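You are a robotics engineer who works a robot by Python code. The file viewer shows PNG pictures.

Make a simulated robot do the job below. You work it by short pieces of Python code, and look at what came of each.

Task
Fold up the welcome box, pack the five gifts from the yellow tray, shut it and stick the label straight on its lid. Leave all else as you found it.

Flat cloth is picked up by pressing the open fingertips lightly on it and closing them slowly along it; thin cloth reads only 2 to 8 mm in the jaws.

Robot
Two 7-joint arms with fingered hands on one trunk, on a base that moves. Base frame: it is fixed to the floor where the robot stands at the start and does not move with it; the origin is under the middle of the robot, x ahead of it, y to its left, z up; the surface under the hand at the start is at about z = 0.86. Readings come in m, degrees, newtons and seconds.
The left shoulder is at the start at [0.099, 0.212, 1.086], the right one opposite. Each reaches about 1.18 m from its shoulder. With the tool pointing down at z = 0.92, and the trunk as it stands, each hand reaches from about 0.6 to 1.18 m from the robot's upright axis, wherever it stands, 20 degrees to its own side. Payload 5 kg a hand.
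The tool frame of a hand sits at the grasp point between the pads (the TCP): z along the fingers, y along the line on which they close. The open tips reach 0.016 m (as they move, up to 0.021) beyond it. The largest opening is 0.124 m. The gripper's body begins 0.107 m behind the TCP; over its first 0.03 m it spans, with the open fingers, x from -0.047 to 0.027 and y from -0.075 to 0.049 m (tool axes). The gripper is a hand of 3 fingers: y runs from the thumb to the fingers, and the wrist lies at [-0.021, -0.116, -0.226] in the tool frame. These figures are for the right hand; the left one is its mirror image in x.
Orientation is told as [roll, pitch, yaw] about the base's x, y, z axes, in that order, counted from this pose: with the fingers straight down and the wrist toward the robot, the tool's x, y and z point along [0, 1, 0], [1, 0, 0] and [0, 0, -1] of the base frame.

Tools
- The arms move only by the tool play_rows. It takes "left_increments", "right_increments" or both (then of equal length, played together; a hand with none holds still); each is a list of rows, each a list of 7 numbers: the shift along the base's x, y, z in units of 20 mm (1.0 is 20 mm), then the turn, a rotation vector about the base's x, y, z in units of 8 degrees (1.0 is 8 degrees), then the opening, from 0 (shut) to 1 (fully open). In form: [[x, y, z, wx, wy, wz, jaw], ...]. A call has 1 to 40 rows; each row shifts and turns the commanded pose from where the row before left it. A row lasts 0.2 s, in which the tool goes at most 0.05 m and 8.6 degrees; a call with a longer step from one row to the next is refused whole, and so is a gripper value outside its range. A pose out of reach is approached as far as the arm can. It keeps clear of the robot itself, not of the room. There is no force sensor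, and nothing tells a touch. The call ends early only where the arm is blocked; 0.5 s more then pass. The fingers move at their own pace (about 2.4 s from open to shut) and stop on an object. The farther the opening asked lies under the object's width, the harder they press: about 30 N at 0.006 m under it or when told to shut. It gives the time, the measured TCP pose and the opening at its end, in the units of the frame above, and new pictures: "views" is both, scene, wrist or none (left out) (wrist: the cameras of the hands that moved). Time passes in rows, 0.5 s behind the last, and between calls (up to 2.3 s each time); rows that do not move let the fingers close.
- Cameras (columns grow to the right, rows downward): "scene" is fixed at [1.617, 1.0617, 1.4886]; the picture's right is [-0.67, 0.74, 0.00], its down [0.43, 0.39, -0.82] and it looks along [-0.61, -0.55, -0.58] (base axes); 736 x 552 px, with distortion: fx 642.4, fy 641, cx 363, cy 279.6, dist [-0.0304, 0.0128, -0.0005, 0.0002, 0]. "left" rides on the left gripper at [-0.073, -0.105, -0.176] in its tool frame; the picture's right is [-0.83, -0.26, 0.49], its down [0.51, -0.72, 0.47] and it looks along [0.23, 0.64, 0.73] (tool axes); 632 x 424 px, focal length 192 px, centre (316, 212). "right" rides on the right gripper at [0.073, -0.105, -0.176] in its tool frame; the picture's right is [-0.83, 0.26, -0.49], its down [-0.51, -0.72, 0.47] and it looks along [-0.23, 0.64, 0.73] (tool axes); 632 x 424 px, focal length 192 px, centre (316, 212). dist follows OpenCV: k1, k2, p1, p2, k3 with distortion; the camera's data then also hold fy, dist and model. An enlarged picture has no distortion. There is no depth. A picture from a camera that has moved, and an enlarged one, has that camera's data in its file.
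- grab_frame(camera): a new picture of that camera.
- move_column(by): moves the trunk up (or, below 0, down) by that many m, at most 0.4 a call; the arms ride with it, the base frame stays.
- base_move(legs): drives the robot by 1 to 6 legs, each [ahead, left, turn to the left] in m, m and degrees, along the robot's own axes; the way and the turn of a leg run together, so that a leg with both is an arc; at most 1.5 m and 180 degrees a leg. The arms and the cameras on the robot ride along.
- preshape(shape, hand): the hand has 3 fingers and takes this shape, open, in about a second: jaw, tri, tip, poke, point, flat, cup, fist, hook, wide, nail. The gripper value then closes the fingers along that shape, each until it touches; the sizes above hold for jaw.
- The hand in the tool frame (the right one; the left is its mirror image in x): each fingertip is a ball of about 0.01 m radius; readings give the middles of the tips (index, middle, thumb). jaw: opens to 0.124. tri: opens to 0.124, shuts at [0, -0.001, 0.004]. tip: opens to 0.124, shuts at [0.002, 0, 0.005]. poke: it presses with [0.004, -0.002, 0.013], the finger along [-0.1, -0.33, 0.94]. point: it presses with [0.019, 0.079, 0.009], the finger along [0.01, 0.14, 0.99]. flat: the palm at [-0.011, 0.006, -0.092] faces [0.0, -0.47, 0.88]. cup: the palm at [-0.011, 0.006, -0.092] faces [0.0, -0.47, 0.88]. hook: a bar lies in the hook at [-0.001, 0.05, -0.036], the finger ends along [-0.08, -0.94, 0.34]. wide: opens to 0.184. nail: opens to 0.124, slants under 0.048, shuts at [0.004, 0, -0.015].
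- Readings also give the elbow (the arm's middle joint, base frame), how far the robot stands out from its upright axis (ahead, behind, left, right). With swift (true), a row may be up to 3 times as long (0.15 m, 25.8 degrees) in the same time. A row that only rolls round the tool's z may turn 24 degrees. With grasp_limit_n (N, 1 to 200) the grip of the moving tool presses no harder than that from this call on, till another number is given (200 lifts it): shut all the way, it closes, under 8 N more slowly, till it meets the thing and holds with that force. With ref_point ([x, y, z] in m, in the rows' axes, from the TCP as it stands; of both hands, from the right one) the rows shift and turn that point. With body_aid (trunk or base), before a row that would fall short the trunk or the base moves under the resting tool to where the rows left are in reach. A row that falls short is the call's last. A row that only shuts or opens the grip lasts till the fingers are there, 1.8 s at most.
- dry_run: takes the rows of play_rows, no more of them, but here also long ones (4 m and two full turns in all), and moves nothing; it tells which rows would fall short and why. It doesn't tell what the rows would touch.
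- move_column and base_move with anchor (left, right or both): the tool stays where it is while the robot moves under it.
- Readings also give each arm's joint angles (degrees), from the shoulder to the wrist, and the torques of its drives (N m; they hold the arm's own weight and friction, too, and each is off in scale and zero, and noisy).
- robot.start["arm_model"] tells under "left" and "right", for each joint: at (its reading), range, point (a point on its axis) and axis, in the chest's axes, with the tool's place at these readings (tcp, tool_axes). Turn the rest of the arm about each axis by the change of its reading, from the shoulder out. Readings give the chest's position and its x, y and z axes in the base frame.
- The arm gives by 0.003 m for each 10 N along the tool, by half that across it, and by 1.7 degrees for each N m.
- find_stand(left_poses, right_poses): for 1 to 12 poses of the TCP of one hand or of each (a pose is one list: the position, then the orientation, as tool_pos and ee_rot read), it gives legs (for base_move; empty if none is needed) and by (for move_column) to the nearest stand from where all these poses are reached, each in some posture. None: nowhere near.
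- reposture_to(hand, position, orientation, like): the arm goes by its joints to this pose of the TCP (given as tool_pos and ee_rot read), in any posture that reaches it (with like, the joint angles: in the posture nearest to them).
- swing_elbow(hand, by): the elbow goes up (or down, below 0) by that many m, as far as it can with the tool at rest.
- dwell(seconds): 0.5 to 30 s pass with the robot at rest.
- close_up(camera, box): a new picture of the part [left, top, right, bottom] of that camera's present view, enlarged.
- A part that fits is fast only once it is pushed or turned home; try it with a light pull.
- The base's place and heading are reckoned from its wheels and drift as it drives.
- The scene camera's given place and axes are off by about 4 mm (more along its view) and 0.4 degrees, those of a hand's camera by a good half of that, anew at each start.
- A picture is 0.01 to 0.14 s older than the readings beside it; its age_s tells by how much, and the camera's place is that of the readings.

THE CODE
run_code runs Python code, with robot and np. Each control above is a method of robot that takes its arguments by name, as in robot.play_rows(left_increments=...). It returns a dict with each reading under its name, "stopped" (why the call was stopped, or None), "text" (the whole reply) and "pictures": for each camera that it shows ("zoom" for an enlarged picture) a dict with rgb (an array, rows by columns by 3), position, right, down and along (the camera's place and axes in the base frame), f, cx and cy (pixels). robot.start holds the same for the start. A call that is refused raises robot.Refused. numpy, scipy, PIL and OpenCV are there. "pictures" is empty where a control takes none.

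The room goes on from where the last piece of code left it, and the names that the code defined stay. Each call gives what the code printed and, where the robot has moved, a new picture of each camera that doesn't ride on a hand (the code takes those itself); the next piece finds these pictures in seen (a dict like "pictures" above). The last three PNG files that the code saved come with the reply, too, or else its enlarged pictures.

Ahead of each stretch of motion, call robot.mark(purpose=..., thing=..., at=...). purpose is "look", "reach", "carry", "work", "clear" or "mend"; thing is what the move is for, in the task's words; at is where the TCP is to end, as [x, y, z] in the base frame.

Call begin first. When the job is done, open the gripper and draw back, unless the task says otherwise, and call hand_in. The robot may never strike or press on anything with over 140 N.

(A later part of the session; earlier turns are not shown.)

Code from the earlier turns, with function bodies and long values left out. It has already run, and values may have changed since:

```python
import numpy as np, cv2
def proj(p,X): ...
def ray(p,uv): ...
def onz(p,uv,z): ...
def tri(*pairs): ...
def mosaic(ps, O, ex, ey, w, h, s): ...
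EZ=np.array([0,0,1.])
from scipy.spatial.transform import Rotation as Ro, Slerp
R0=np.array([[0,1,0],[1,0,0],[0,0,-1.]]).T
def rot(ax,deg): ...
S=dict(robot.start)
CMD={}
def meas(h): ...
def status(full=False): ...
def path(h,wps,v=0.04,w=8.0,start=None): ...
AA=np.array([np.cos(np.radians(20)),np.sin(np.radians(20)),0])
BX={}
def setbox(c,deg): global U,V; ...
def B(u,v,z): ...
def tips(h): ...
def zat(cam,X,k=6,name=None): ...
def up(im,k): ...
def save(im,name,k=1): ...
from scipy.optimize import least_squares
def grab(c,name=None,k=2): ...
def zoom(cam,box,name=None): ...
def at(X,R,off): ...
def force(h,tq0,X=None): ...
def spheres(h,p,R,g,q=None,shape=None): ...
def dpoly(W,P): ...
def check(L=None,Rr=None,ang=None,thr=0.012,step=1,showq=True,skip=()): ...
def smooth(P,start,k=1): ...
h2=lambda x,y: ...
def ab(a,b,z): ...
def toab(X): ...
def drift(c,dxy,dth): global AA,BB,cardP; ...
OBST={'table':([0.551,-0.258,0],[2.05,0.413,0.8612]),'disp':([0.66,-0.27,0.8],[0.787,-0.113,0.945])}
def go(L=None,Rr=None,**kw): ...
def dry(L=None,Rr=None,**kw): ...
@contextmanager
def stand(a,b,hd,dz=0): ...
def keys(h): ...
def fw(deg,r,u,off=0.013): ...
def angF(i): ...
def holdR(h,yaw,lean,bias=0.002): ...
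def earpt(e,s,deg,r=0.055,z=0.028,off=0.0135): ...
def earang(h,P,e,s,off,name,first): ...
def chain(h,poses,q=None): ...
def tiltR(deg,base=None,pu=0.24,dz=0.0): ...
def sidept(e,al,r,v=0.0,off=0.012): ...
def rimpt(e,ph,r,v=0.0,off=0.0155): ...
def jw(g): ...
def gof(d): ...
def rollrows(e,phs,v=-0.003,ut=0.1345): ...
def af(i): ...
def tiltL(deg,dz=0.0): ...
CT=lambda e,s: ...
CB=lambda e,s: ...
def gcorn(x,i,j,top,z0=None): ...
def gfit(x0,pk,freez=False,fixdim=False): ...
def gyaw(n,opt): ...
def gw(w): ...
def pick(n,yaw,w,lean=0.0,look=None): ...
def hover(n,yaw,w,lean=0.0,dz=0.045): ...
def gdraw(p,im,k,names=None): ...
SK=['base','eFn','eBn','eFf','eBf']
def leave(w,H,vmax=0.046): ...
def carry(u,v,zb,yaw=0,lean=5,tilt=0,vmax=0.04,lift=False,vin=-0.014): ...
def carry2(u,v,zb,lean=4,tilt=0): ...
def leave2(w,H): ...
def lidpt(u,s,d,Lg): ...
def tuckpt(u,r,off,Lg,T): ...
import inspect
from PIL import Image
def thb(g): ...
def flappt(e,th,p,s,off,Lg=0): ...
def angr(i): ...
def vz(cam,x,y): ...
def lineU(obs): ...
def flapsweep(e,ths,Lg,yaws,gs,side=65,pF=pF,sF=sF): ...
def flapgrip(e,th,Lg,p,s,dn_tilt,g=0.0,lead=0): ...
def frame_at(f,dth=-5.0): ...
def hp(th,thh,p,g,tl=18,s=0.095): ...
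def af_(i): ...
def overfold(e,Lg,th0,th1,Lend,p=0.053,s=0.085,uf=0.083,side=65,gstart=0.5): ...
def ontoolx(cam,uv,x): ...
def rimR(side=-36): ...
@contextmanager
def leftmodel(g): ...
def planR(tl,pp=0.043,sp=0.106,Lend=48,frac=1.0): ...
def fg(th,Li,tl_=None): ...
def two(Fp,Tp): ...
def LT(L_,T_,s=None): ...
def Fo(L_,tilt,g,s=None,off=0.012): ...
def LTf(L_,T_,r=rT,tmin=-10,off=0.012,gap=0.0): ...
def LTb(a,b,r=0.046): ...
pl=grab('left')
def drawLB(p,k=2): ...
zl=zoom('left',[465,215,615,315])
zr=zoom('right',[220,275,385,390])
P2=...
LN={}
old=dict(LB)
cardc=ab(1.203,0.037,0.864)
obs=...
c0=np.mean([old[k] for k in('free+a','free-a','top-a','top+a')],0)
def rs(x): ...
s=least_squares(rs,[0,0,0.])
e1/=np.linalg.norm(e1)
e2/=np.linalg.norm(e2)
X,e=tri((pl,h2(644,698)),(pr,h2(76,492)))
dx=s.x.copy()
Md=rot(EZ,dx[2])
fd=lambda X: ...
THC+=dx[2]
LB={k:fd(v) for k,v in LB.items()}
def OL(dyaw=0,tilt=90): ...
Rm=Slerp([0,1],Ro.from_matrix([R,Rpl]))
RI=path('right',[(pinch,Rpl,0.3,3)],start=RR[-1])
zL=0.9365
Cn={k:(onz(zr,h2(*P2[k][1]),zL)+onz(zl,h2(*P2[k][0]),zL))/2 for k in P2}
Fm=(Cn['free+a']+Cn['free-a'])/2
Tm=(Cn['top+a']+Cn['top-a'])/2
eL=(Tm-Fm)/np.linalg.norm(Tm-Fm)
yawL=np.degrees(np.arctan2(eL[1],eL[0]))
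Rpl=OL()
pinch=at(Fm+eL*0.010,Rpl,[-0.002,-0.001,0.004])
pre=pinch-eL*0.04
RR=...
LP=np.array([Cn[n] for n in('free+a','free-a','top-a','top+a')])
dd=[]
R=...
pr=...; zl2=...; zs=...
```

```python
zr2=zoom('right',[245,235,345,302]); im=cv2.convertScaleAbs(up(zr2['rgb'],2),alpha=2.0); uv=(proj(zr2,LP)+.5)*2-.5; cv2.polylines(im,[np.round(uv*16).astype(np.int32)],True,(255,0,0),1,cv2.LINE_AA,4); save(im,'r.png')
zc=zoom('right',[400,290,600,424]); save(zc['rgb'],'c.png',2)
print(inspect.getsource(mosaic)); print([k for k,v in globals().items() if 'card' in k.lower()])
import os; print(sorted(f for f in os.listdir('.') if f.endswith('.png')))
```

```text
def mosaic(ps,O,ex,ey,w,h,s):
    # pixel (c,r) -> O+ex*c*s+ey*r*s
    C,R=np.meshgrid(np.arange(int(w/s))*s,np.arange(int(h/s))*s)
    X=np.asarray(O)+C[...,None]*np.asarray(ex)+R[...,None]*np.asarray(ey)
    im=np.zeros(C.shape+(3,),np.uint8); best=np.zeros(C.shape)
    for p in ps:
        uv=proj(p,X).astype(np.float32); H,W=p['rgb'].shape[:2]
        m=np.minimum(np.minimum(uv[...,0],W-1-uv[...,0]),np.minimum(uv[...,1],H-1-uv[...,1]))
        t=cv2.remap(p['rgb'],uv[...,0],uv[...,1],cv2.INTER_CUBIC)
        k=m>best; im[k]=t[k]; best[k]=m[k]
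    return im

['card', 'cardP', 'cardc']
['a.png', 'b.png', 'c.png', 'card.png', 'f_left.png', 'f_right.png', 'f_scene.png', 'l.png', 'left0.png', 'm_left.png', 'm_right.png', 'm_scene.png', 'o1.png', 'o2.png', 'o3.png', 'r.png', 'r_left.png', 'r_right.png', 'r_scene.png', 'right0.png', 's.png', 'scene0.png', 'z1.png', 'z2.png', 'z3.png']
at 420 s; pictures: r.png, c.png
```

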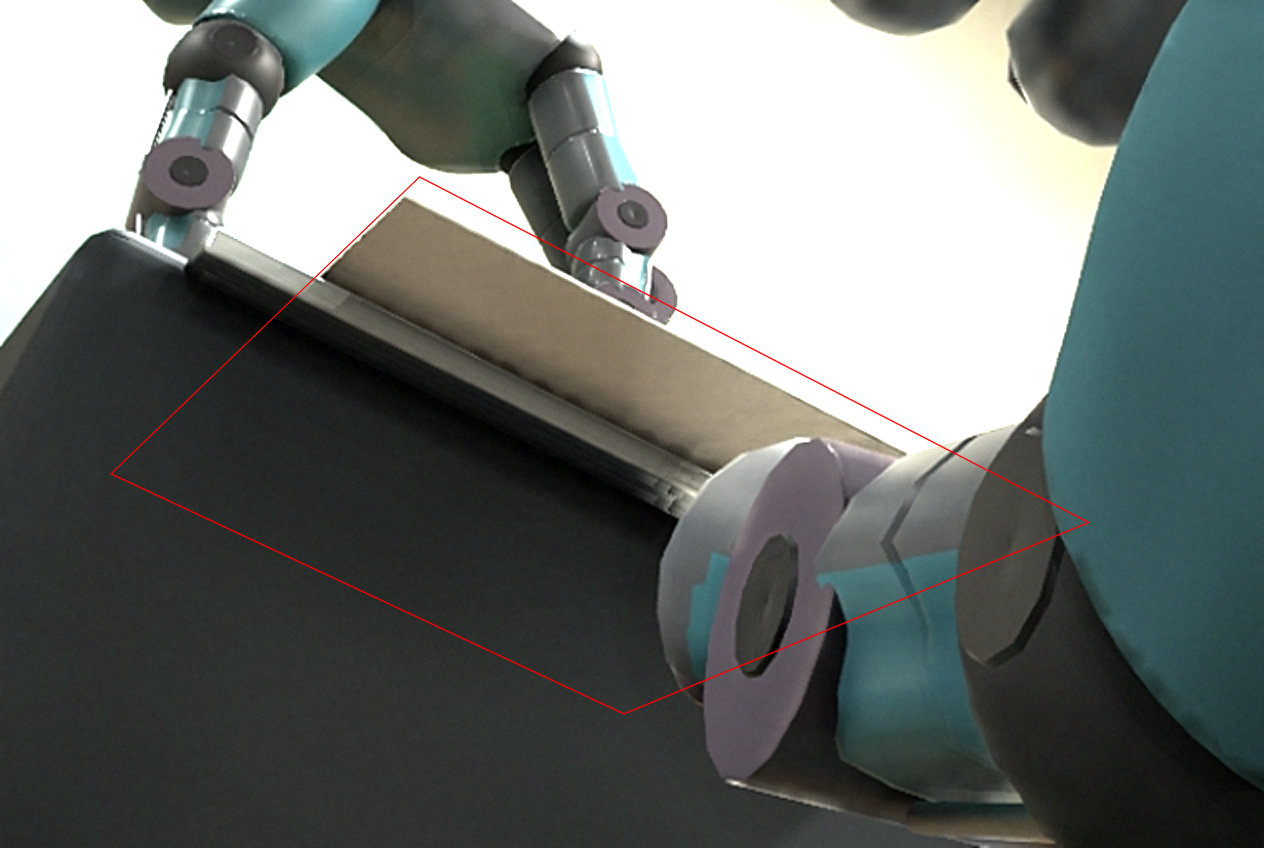

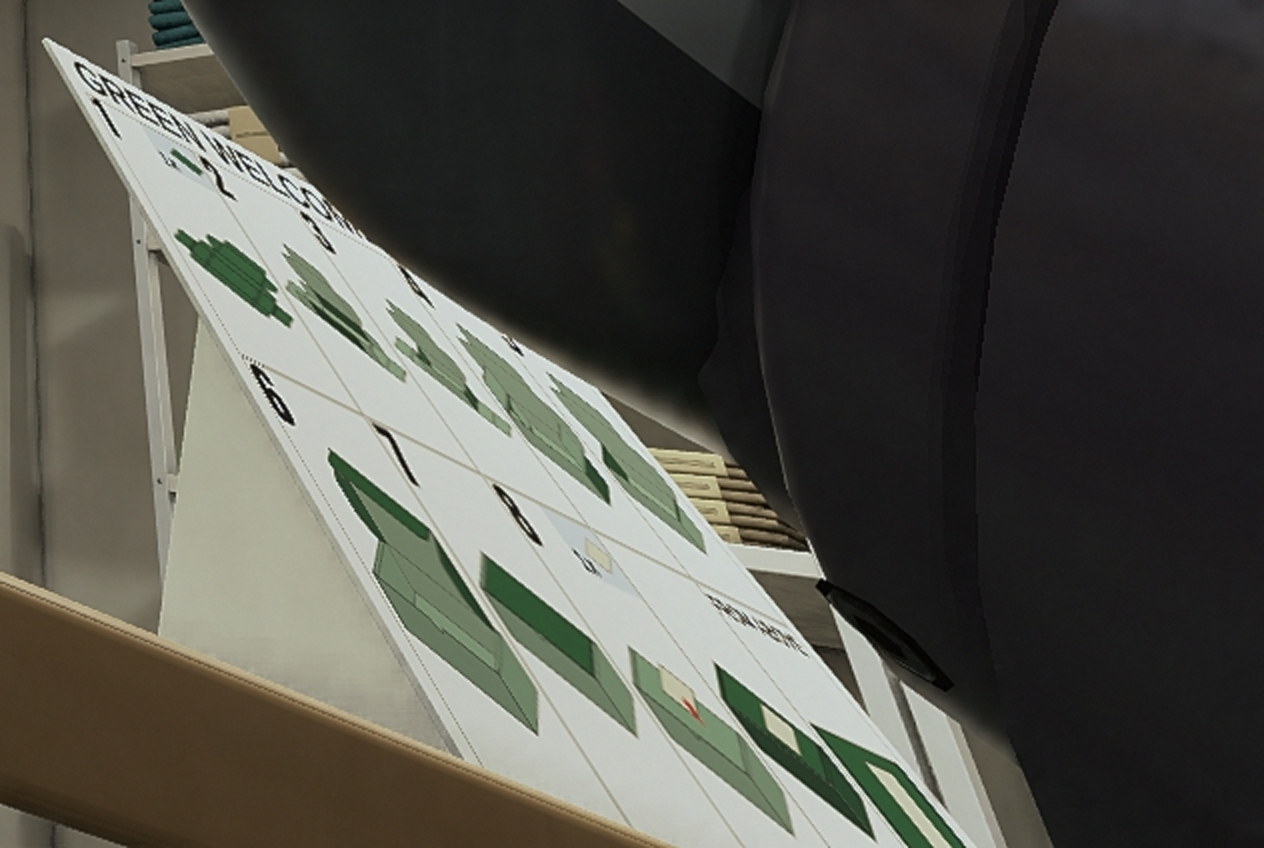

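```python
im=Image.open('card.png'); print(im.size); im.save('a.png')
zz=[zoom('right',[l,t,l+75,t+50]) for l,t in((485,355),(485,374),(510,374),(470,374))]
O_=ab(1.21,0,1.12); ex=AA; ey=(ab(1.21,-0.15,0.862)-O_); Ln=np.linalg.norm(ey); ey/=Ln
m=mosaic([zc]+zz if False else zz,O_+ex*0.12+ey*0.12,ex,ey,0.33,0.2,0.00025); save(m,'b.png')
```

```text
(1678, 1214)
at 420 s; pictures: a.png, b.png
```

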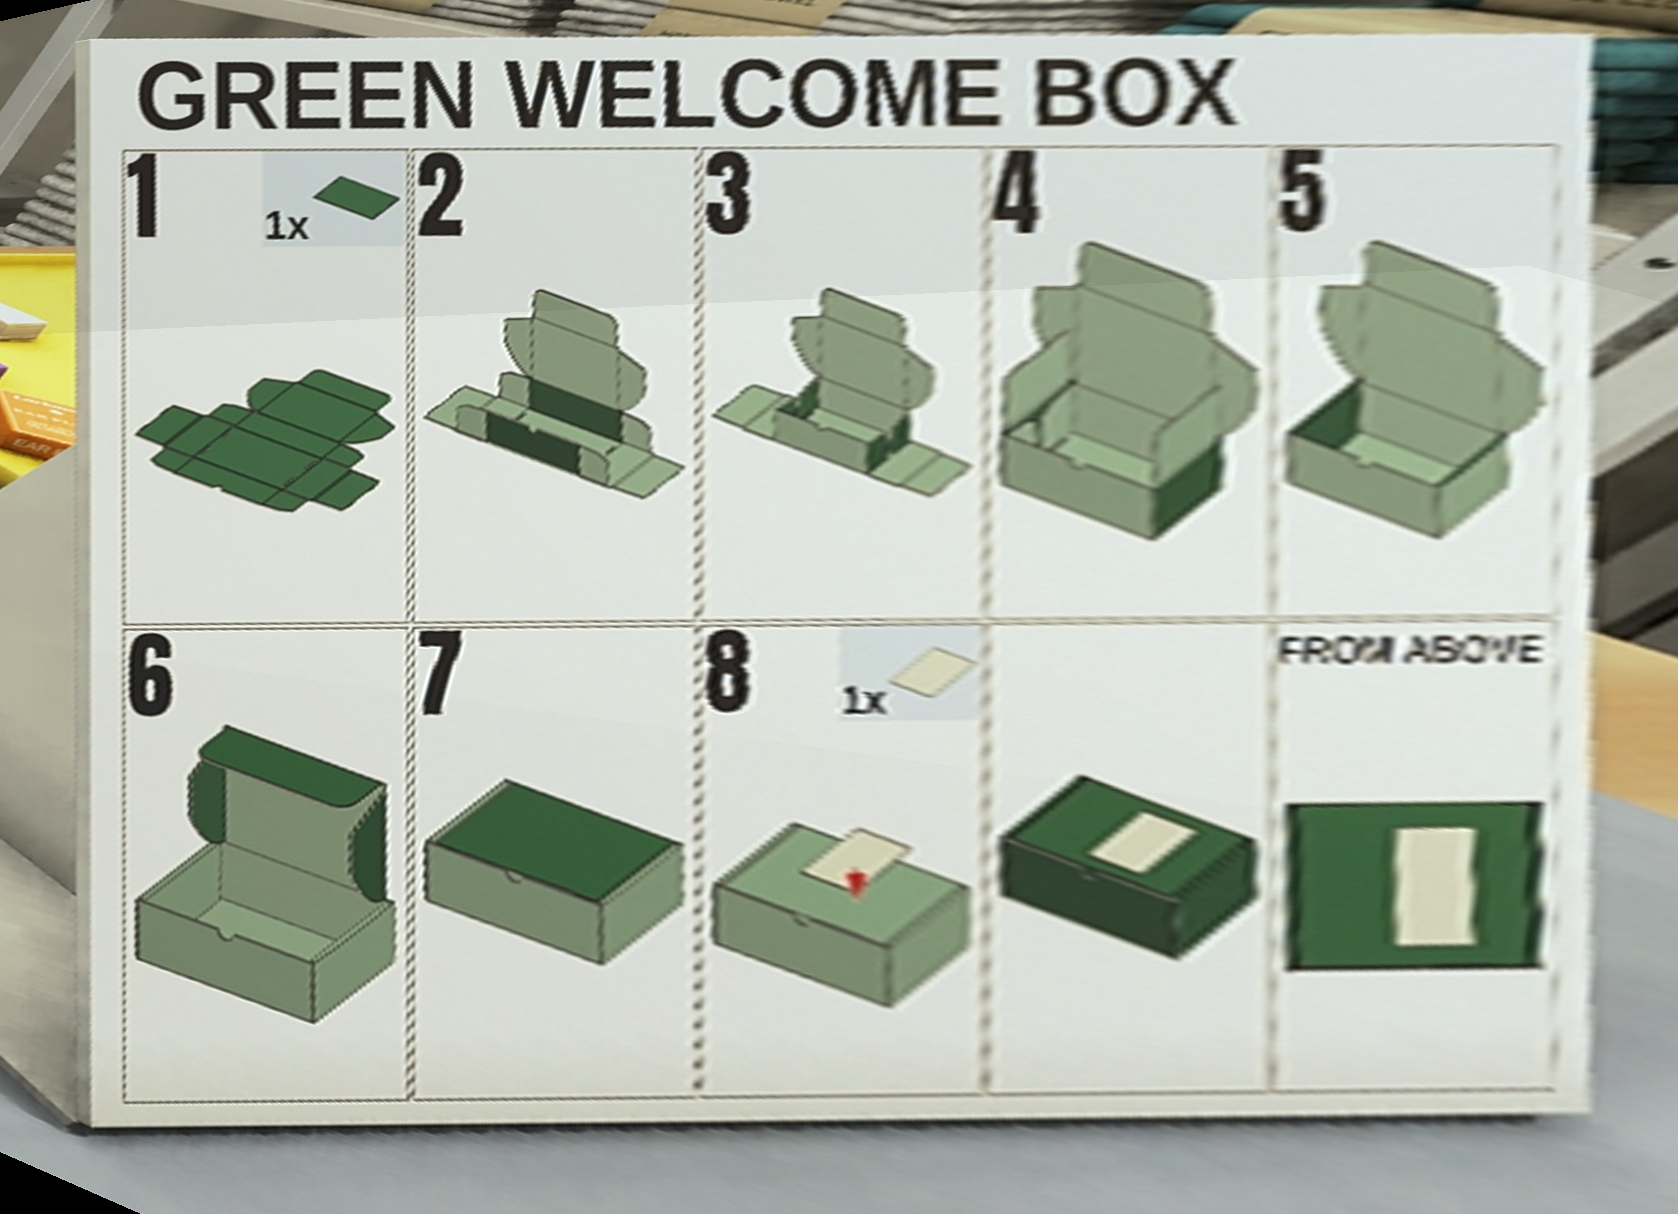

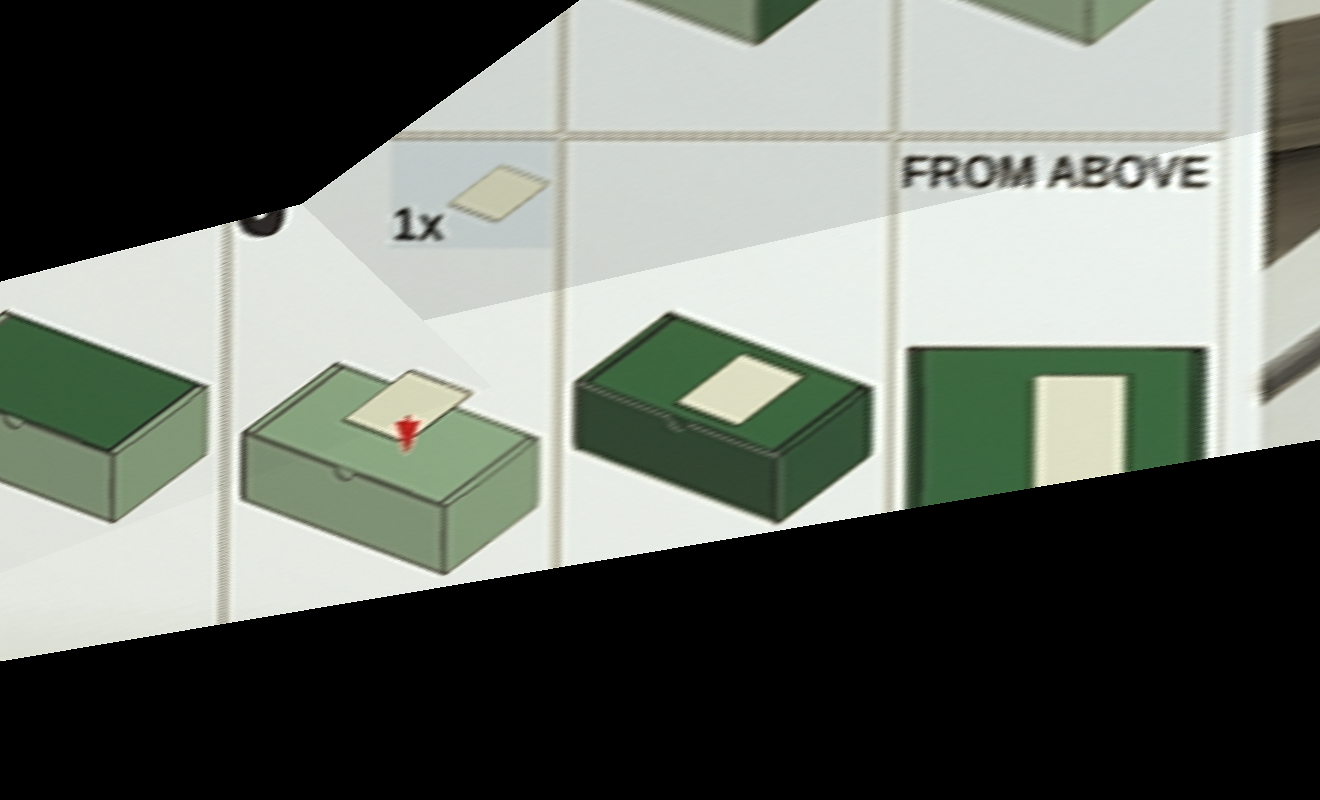

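```python
X,e=tri((zr2,h2(405,198)),(zl2,h2(1040,389))); print(toab(X),e,toab(Cn['free-a']))
Xb,e=tri((zr2,h2(218,231)),(zl2,h2(1007,493))); print('bar',toab(Xb),e)
# thumb tip and label edge in the scene picture, relative to each other
for nm,uv,a in(('thumb',(700,478),0.7144),('label free+a',(723,452),0.758),('label free-a',(902,316),0.681),('mid finger',(640,240),0.730)):
    o,d=ray(zs,h2(*uv)); t=(a-toab(o)[0])/(d@AA); print(nm,toab(o+d*t).round(4))
print(toab(tips('right')),toab(pinch),toab(CMD['right'][0]),toab(meas('right')[0]))
```

```text
[ 0.6816 -0.2521  0.9346] [0.0009, 0.0009] [ 0.6813 -0.2522  0.9365]
bar [ 0.6703 -0.2282  0.9334] [0.0005, 0.0005]
thumb [ 0.7144 -0.289   0.9041]
label free+a [ 0.758  -0.2556  0.9329]
label free-a [ 0.681  -0.2551  0.9336]
mid finger [ 0.73   -0.288   0.9637]
[[ 0.7075 -0.283   0.9654]
 [ 0.7301 -0.2828  0.9664]
 [ 0.7144 -0.2845  0.9053]] [ 0.7177 -0.2465  0.9375] [ 0.7173 -0.2865  0.9375] [ 0.7145 -0.2885  0.9359]
at 420 s; pictures: none, as the robot has not moved
```

```python
p,R,g=CMD['right']; pin=p+eL*0.043+AA*0.003+EZ*0.0003
RI=path('right',[(pin,R,0.2,3)])+[[pin,R,0.0]]
robot.mark(purpose='reach',thing='label',at=[float(x) for x in pin])
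go(None,RI); status(True); print(toab(tips('right'))); tqr=np.array(S['right_joint torques'])
zs=zoom('scene',[200,100,340,205]); save(zs['rgb'],'s.png',2)
zl2=zoom('left',[465,215,632,327]); save(zl2['rgb'],'l.png',2)
```

```text
every row is in reach
t 422.6 stopped None
left [0.7141 0.3636 1.0746] [-20.3  -9.3  19.3] w 0.0831 err mm [ 0.2 -2.  -0.3] deg [0. 0. 0.]
   q [97.4, 62.7, -69.8, 127.3, 50.2, -62.1, 75.6] elb [0.2033, 0.6876, 1.197]
   tips [[-0.0078, 0.0506, 0.0039], [0.0152, 0.0515, 0.0044], [0.0, -0.0522, 0.0043]] tq [32.95, 8.32, 21.19, 5.51, -0.59, 1.06, -0.09]
right [0.8081 0.0115 0.9374] [ 83.8 -89.8  26.8] w 0.0001 err mm [-0.6  0.3 -0.4] deg [-0.1  0.2 -0.1]
   q [48.3, 32.7, -21.8, 68.9, -15.2, 91.0, 83.0] elb [0.5002, -0.3523, 0.899]
   tips [[0.0089, 0.0048, 0.0049], [-0.0157, 0.0061, 0.0048], [0.0003, -0.0101, 0.0029]] tq [17.71, 23.92, 12.34, 11.61, 1.18, -0.83, -0.1]
[[ 0.7115 -0.238   0.9422]
 [ 0.7361 -0.2384  0.9434]
 [ 0.72   -0.2401  0.9273]]
at 423 s; pictures: scene, s.png, l.png
```

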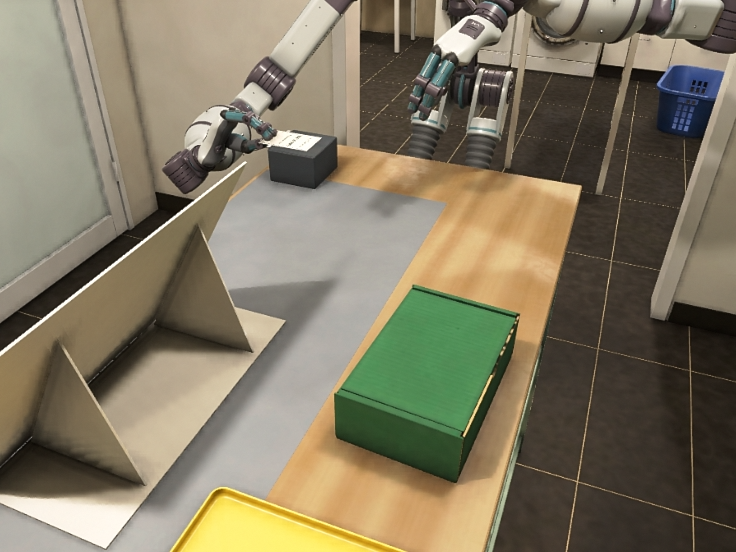

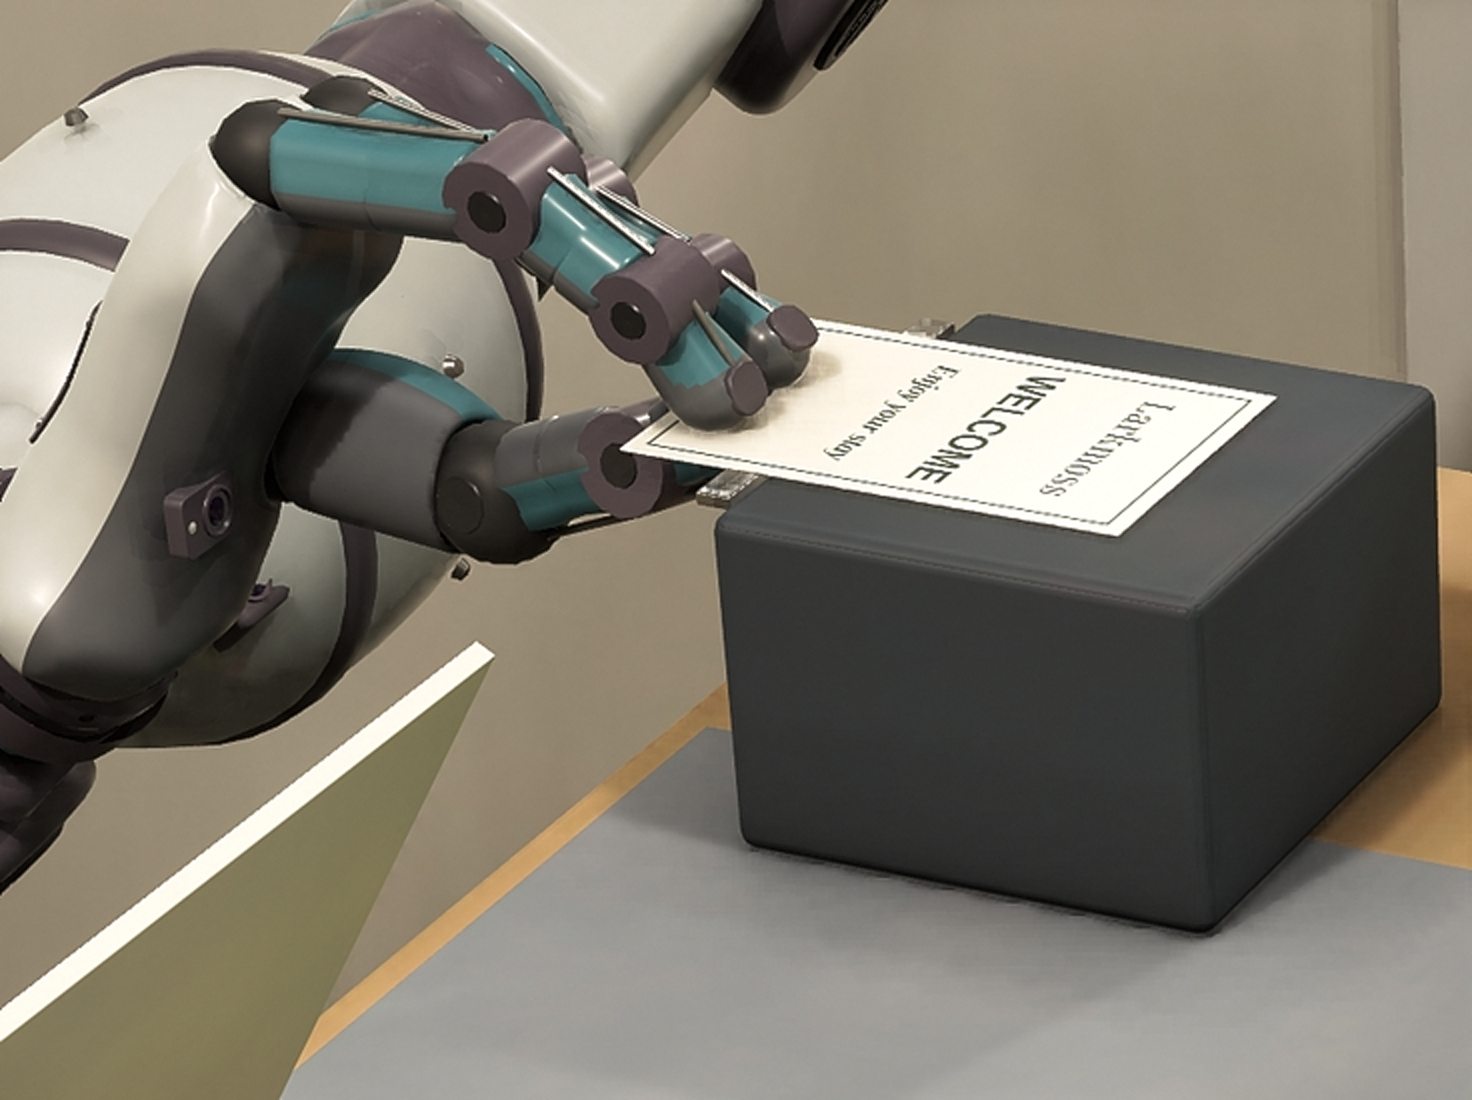

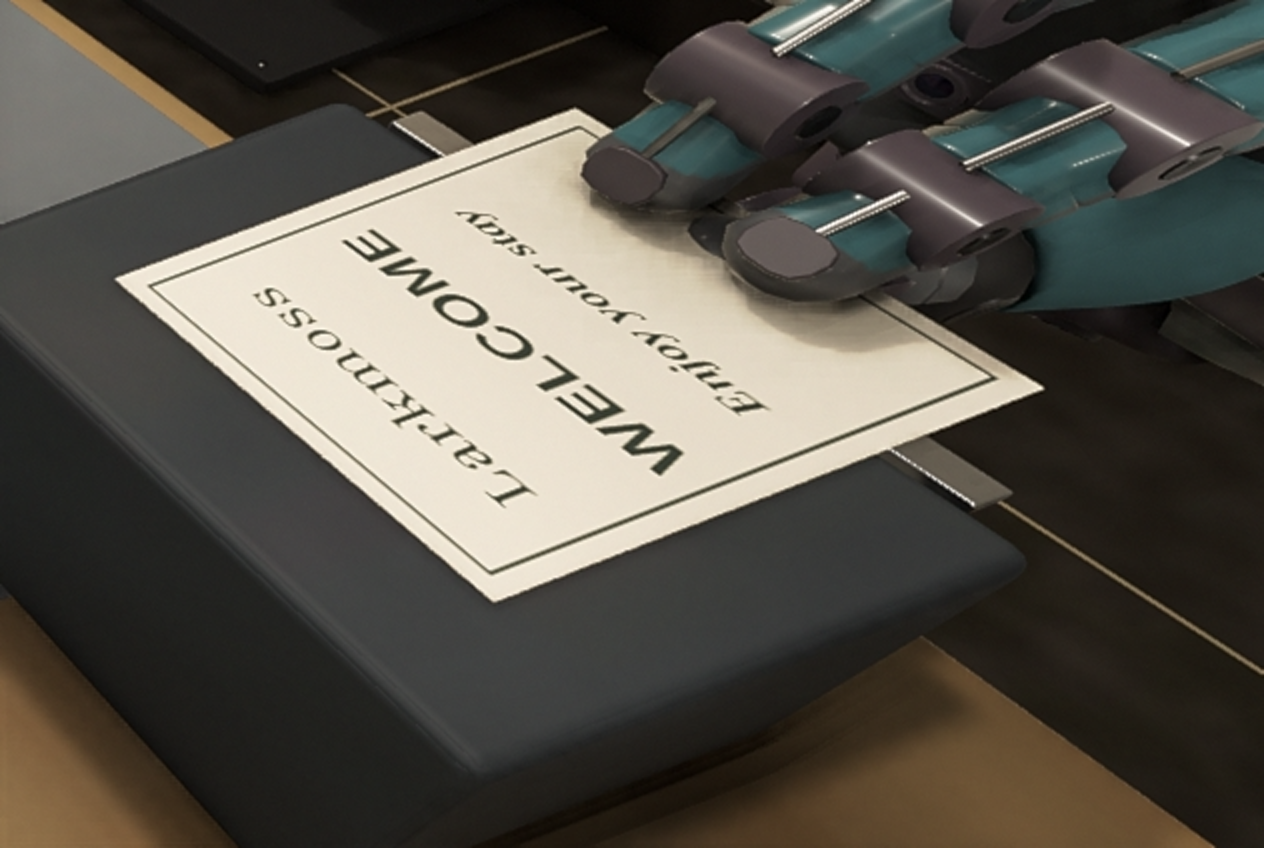

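```python
p,R,g=CMD['right']
RI=path('right',[(p-eL*0.004+EZ*0.003,R,g,1),(p-eL*0.02+EZ*0.012,R,g,2)])
robot.mark(purpose='work',thing='label (peel it off the dispenser)',at=[float(x) for x in p-eL*0.05+EZ*0.06])
go(None,RI); status(); print(S['right_fingertips'],force('right',tqr))
zs=zoom('scene',[200,100,340,205]); save(zs['rgb'],'s.png',2)
zl2=zoom('left',[465,195,632,307]); save(zl2['rgb'],'l.png',2)
```

```text
every row is in reach
t 424.2 stopped None
left [0.7143 0.3632 1.0747] [-20.3  -9.3  19.3] w 0.0831 err mm [ 0.4 -2.4 -0.2] deg [0. 0. 0.]
   q [97.4, 62.7, -69.8, 127.3, 50.2, -62.1, 75.6] elb [0.2033, 0.6876, 1.197]
right [ 0.8168 -0.0079  0.95  ] [ 78.3 -89.9  32.5] w 0.0001 err mm [ 1.  -0.4  0.2] deg [-0.1  0.1  0.1]
   q [48.6, 34.2, -21.1, 69.1, -14.2, 91.5, 84.3] elb [0.5023, -0.3611, 0.9068]
[[0.0094, 0.0047, 0.0046], [-0.0152, 0.0056, 0.0053], [0.0013, -0.0079, 0.0028]] [-0.5 -1.  -0.1]
at 424 s; pictures: scene, s.png, l.png
```

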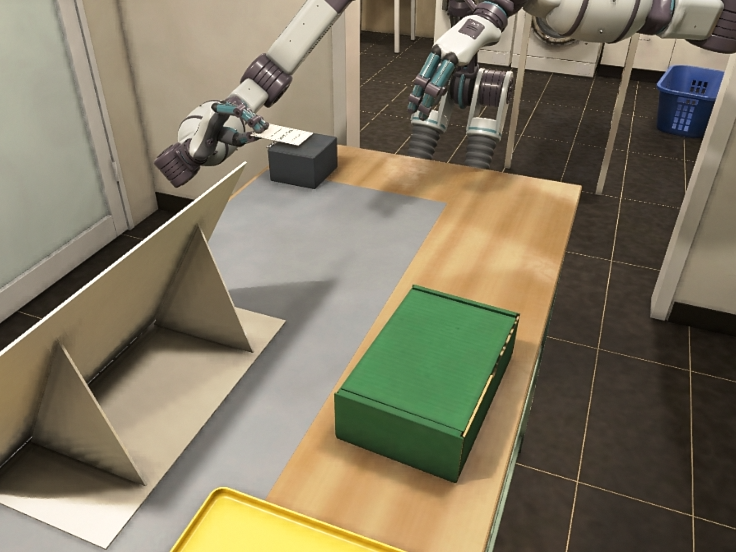

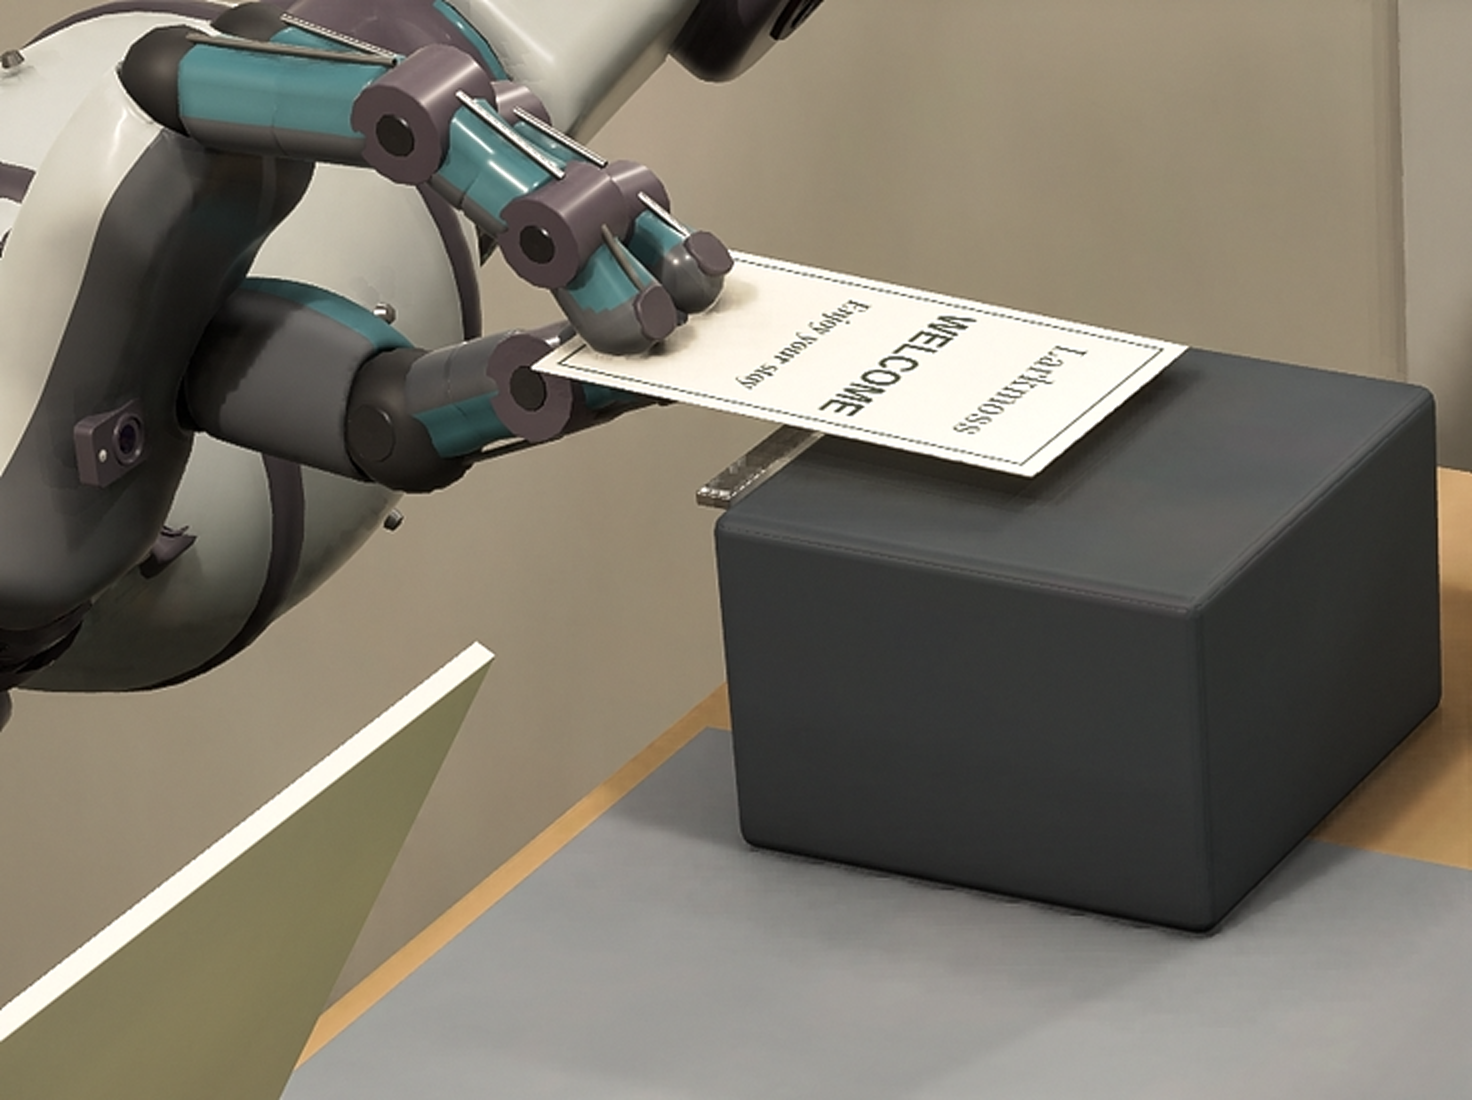

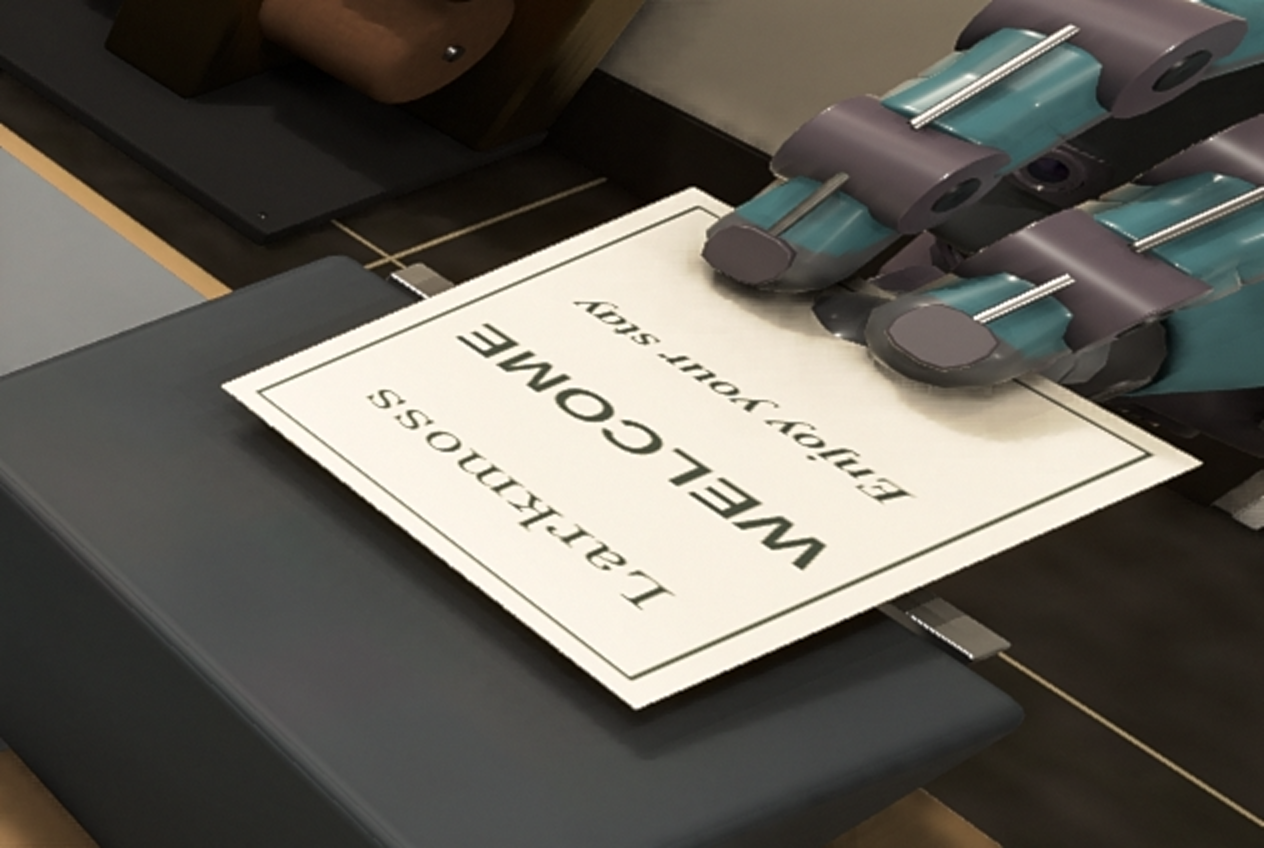

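```python
x,y,hd=S['robot x, y, heading']; Mr=rot(EZ,hd); rob=lambda f,l,z:np.array([x,y,0])+Mr@np.array([f,l,z])
Rc=rot(EZ,hd)@rot([0,1,0],-76)@R0
p,R,g=CMD['right']; Rm=Slerp([0,1],Ro.from_matrix([R,Rc]))
RR=smooth(path('right',[(p-eL*0.01+EZ*0.06,Rm(0.1).as_matrix(),g),(ab(0.71,-0.19,1.06),Rm(0.5).as_matrix(),g),(rob(0.655,-0.04,1.065),Rc,g)]),CMD['right'])
with leftmodel(0.66): check(None,RR,thr=0.03,skip=SK)
dry(None,RR)
Lt=(LP-(pin+0))@CMD['right'][1]; print(Lt.round(4))
for p_,R_,_ in RR[::3]+RR[-1:]:
    nm,W,r=spheres('left',CMD['left'][0],CMD['left'][1],0.66,shape='jaw'); print(round((dpoly(W,p_+Lt@R_.T)-r).min(),3),end=' ')
```

```text
right 13 q [ 15. -12. -16. 130. -41. -11.  22.] elbowB [ 1.1568  0.4812 -0.0643]
every row is in reach
[[-0.0373 -0.0013 -0.009 ]
 [ 0.0393 -0.0013 -0.009 ]
 [ 0.0392 -0.0013  0.1054]
 [-0.0372 -0.0013  0.1055]]
0.285 0.243 0.198 0.162 0.141 0.141
at 424 s; pictures: scene
```

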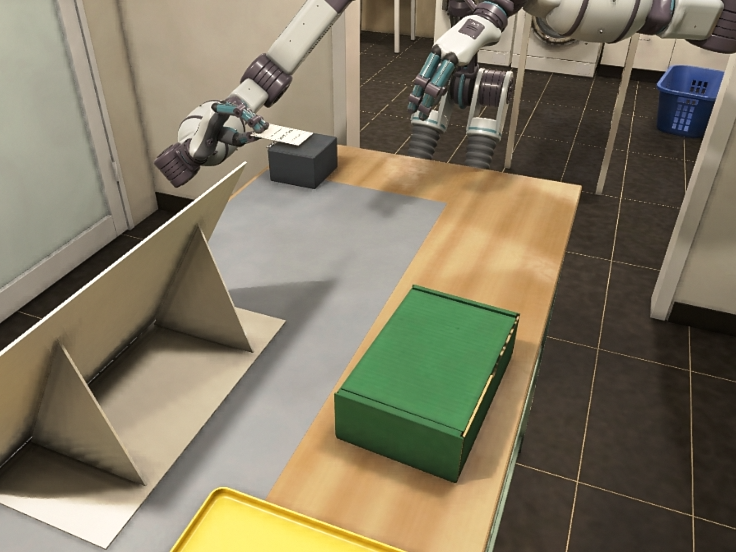

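```python
robot.mark(purpose='carry',thing='label',at=[float(x) for x in RR[-1][0]])
go(None,RR,grasp_limit_n=10); status(True)
pl=grab('left'); pr=grab('right'); p,R=meas('right'); LW=p+Lt@R.T
def withL(c,k=2,P=None):
    im=up(c['rgb'],k); uv=(proj(c,LW if P is None else P)+.5)*k-.5; cv2.polylines(im,[np.round(uv*16).astype(np.int32)],True,(255,0,0),1,cv2.LINE_AA,4); return im
save(withL(pl),'l.png'); save(withL(pr),'r.png'); zs=zat('scene',LW.mean(0),5); save(withL(zs),'s.png')
```

```text
every row is in reach
t 427.8 stopped None
left [0.7142 0.3636 1.0746] [-20.3  -9.3  19.3] w 0.0831 err mm [ 0.3 -2.  -0.3] deg [0. 0. 0.]
   q [97.4, 62.7, -69.8, 127.3, 50.2, -62.1, 75.6] elb [0.2033, 0.6876, 1.197]
   tips [[-0.0078, 0.0506, 0.0039], [0.0152, 0.0515, 0.0044], [0.0, -0.0522, 0.0043]] tq [32.74, 8.88, 21.75, 5.34, -0.63, 1.07, -0.15]
right [0.7444 0.1699 1.0648] [ -0.5 -75.9  18.8] w 0.0001 err mm [-0.8 -0.8 -0.2] deg [-0.1  0.1 -0.1]
   q [17.7, -4.2, -19.9, 130.7, -60.0, -17.7, 44.6] elb [0.2011, -0.1428, 0.7861]
   tips [[0.0094, 0.0053, 0.0043], [-0.016, 0.0061, 0.0053], [0.0006, -0.0104, 0.0036]] tq [6.05, -8.62, -2.88, 16.45, -0.27, 0.38, 0.01]
at 428 s; pictures: scene, l.png, r.png, s.png
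```

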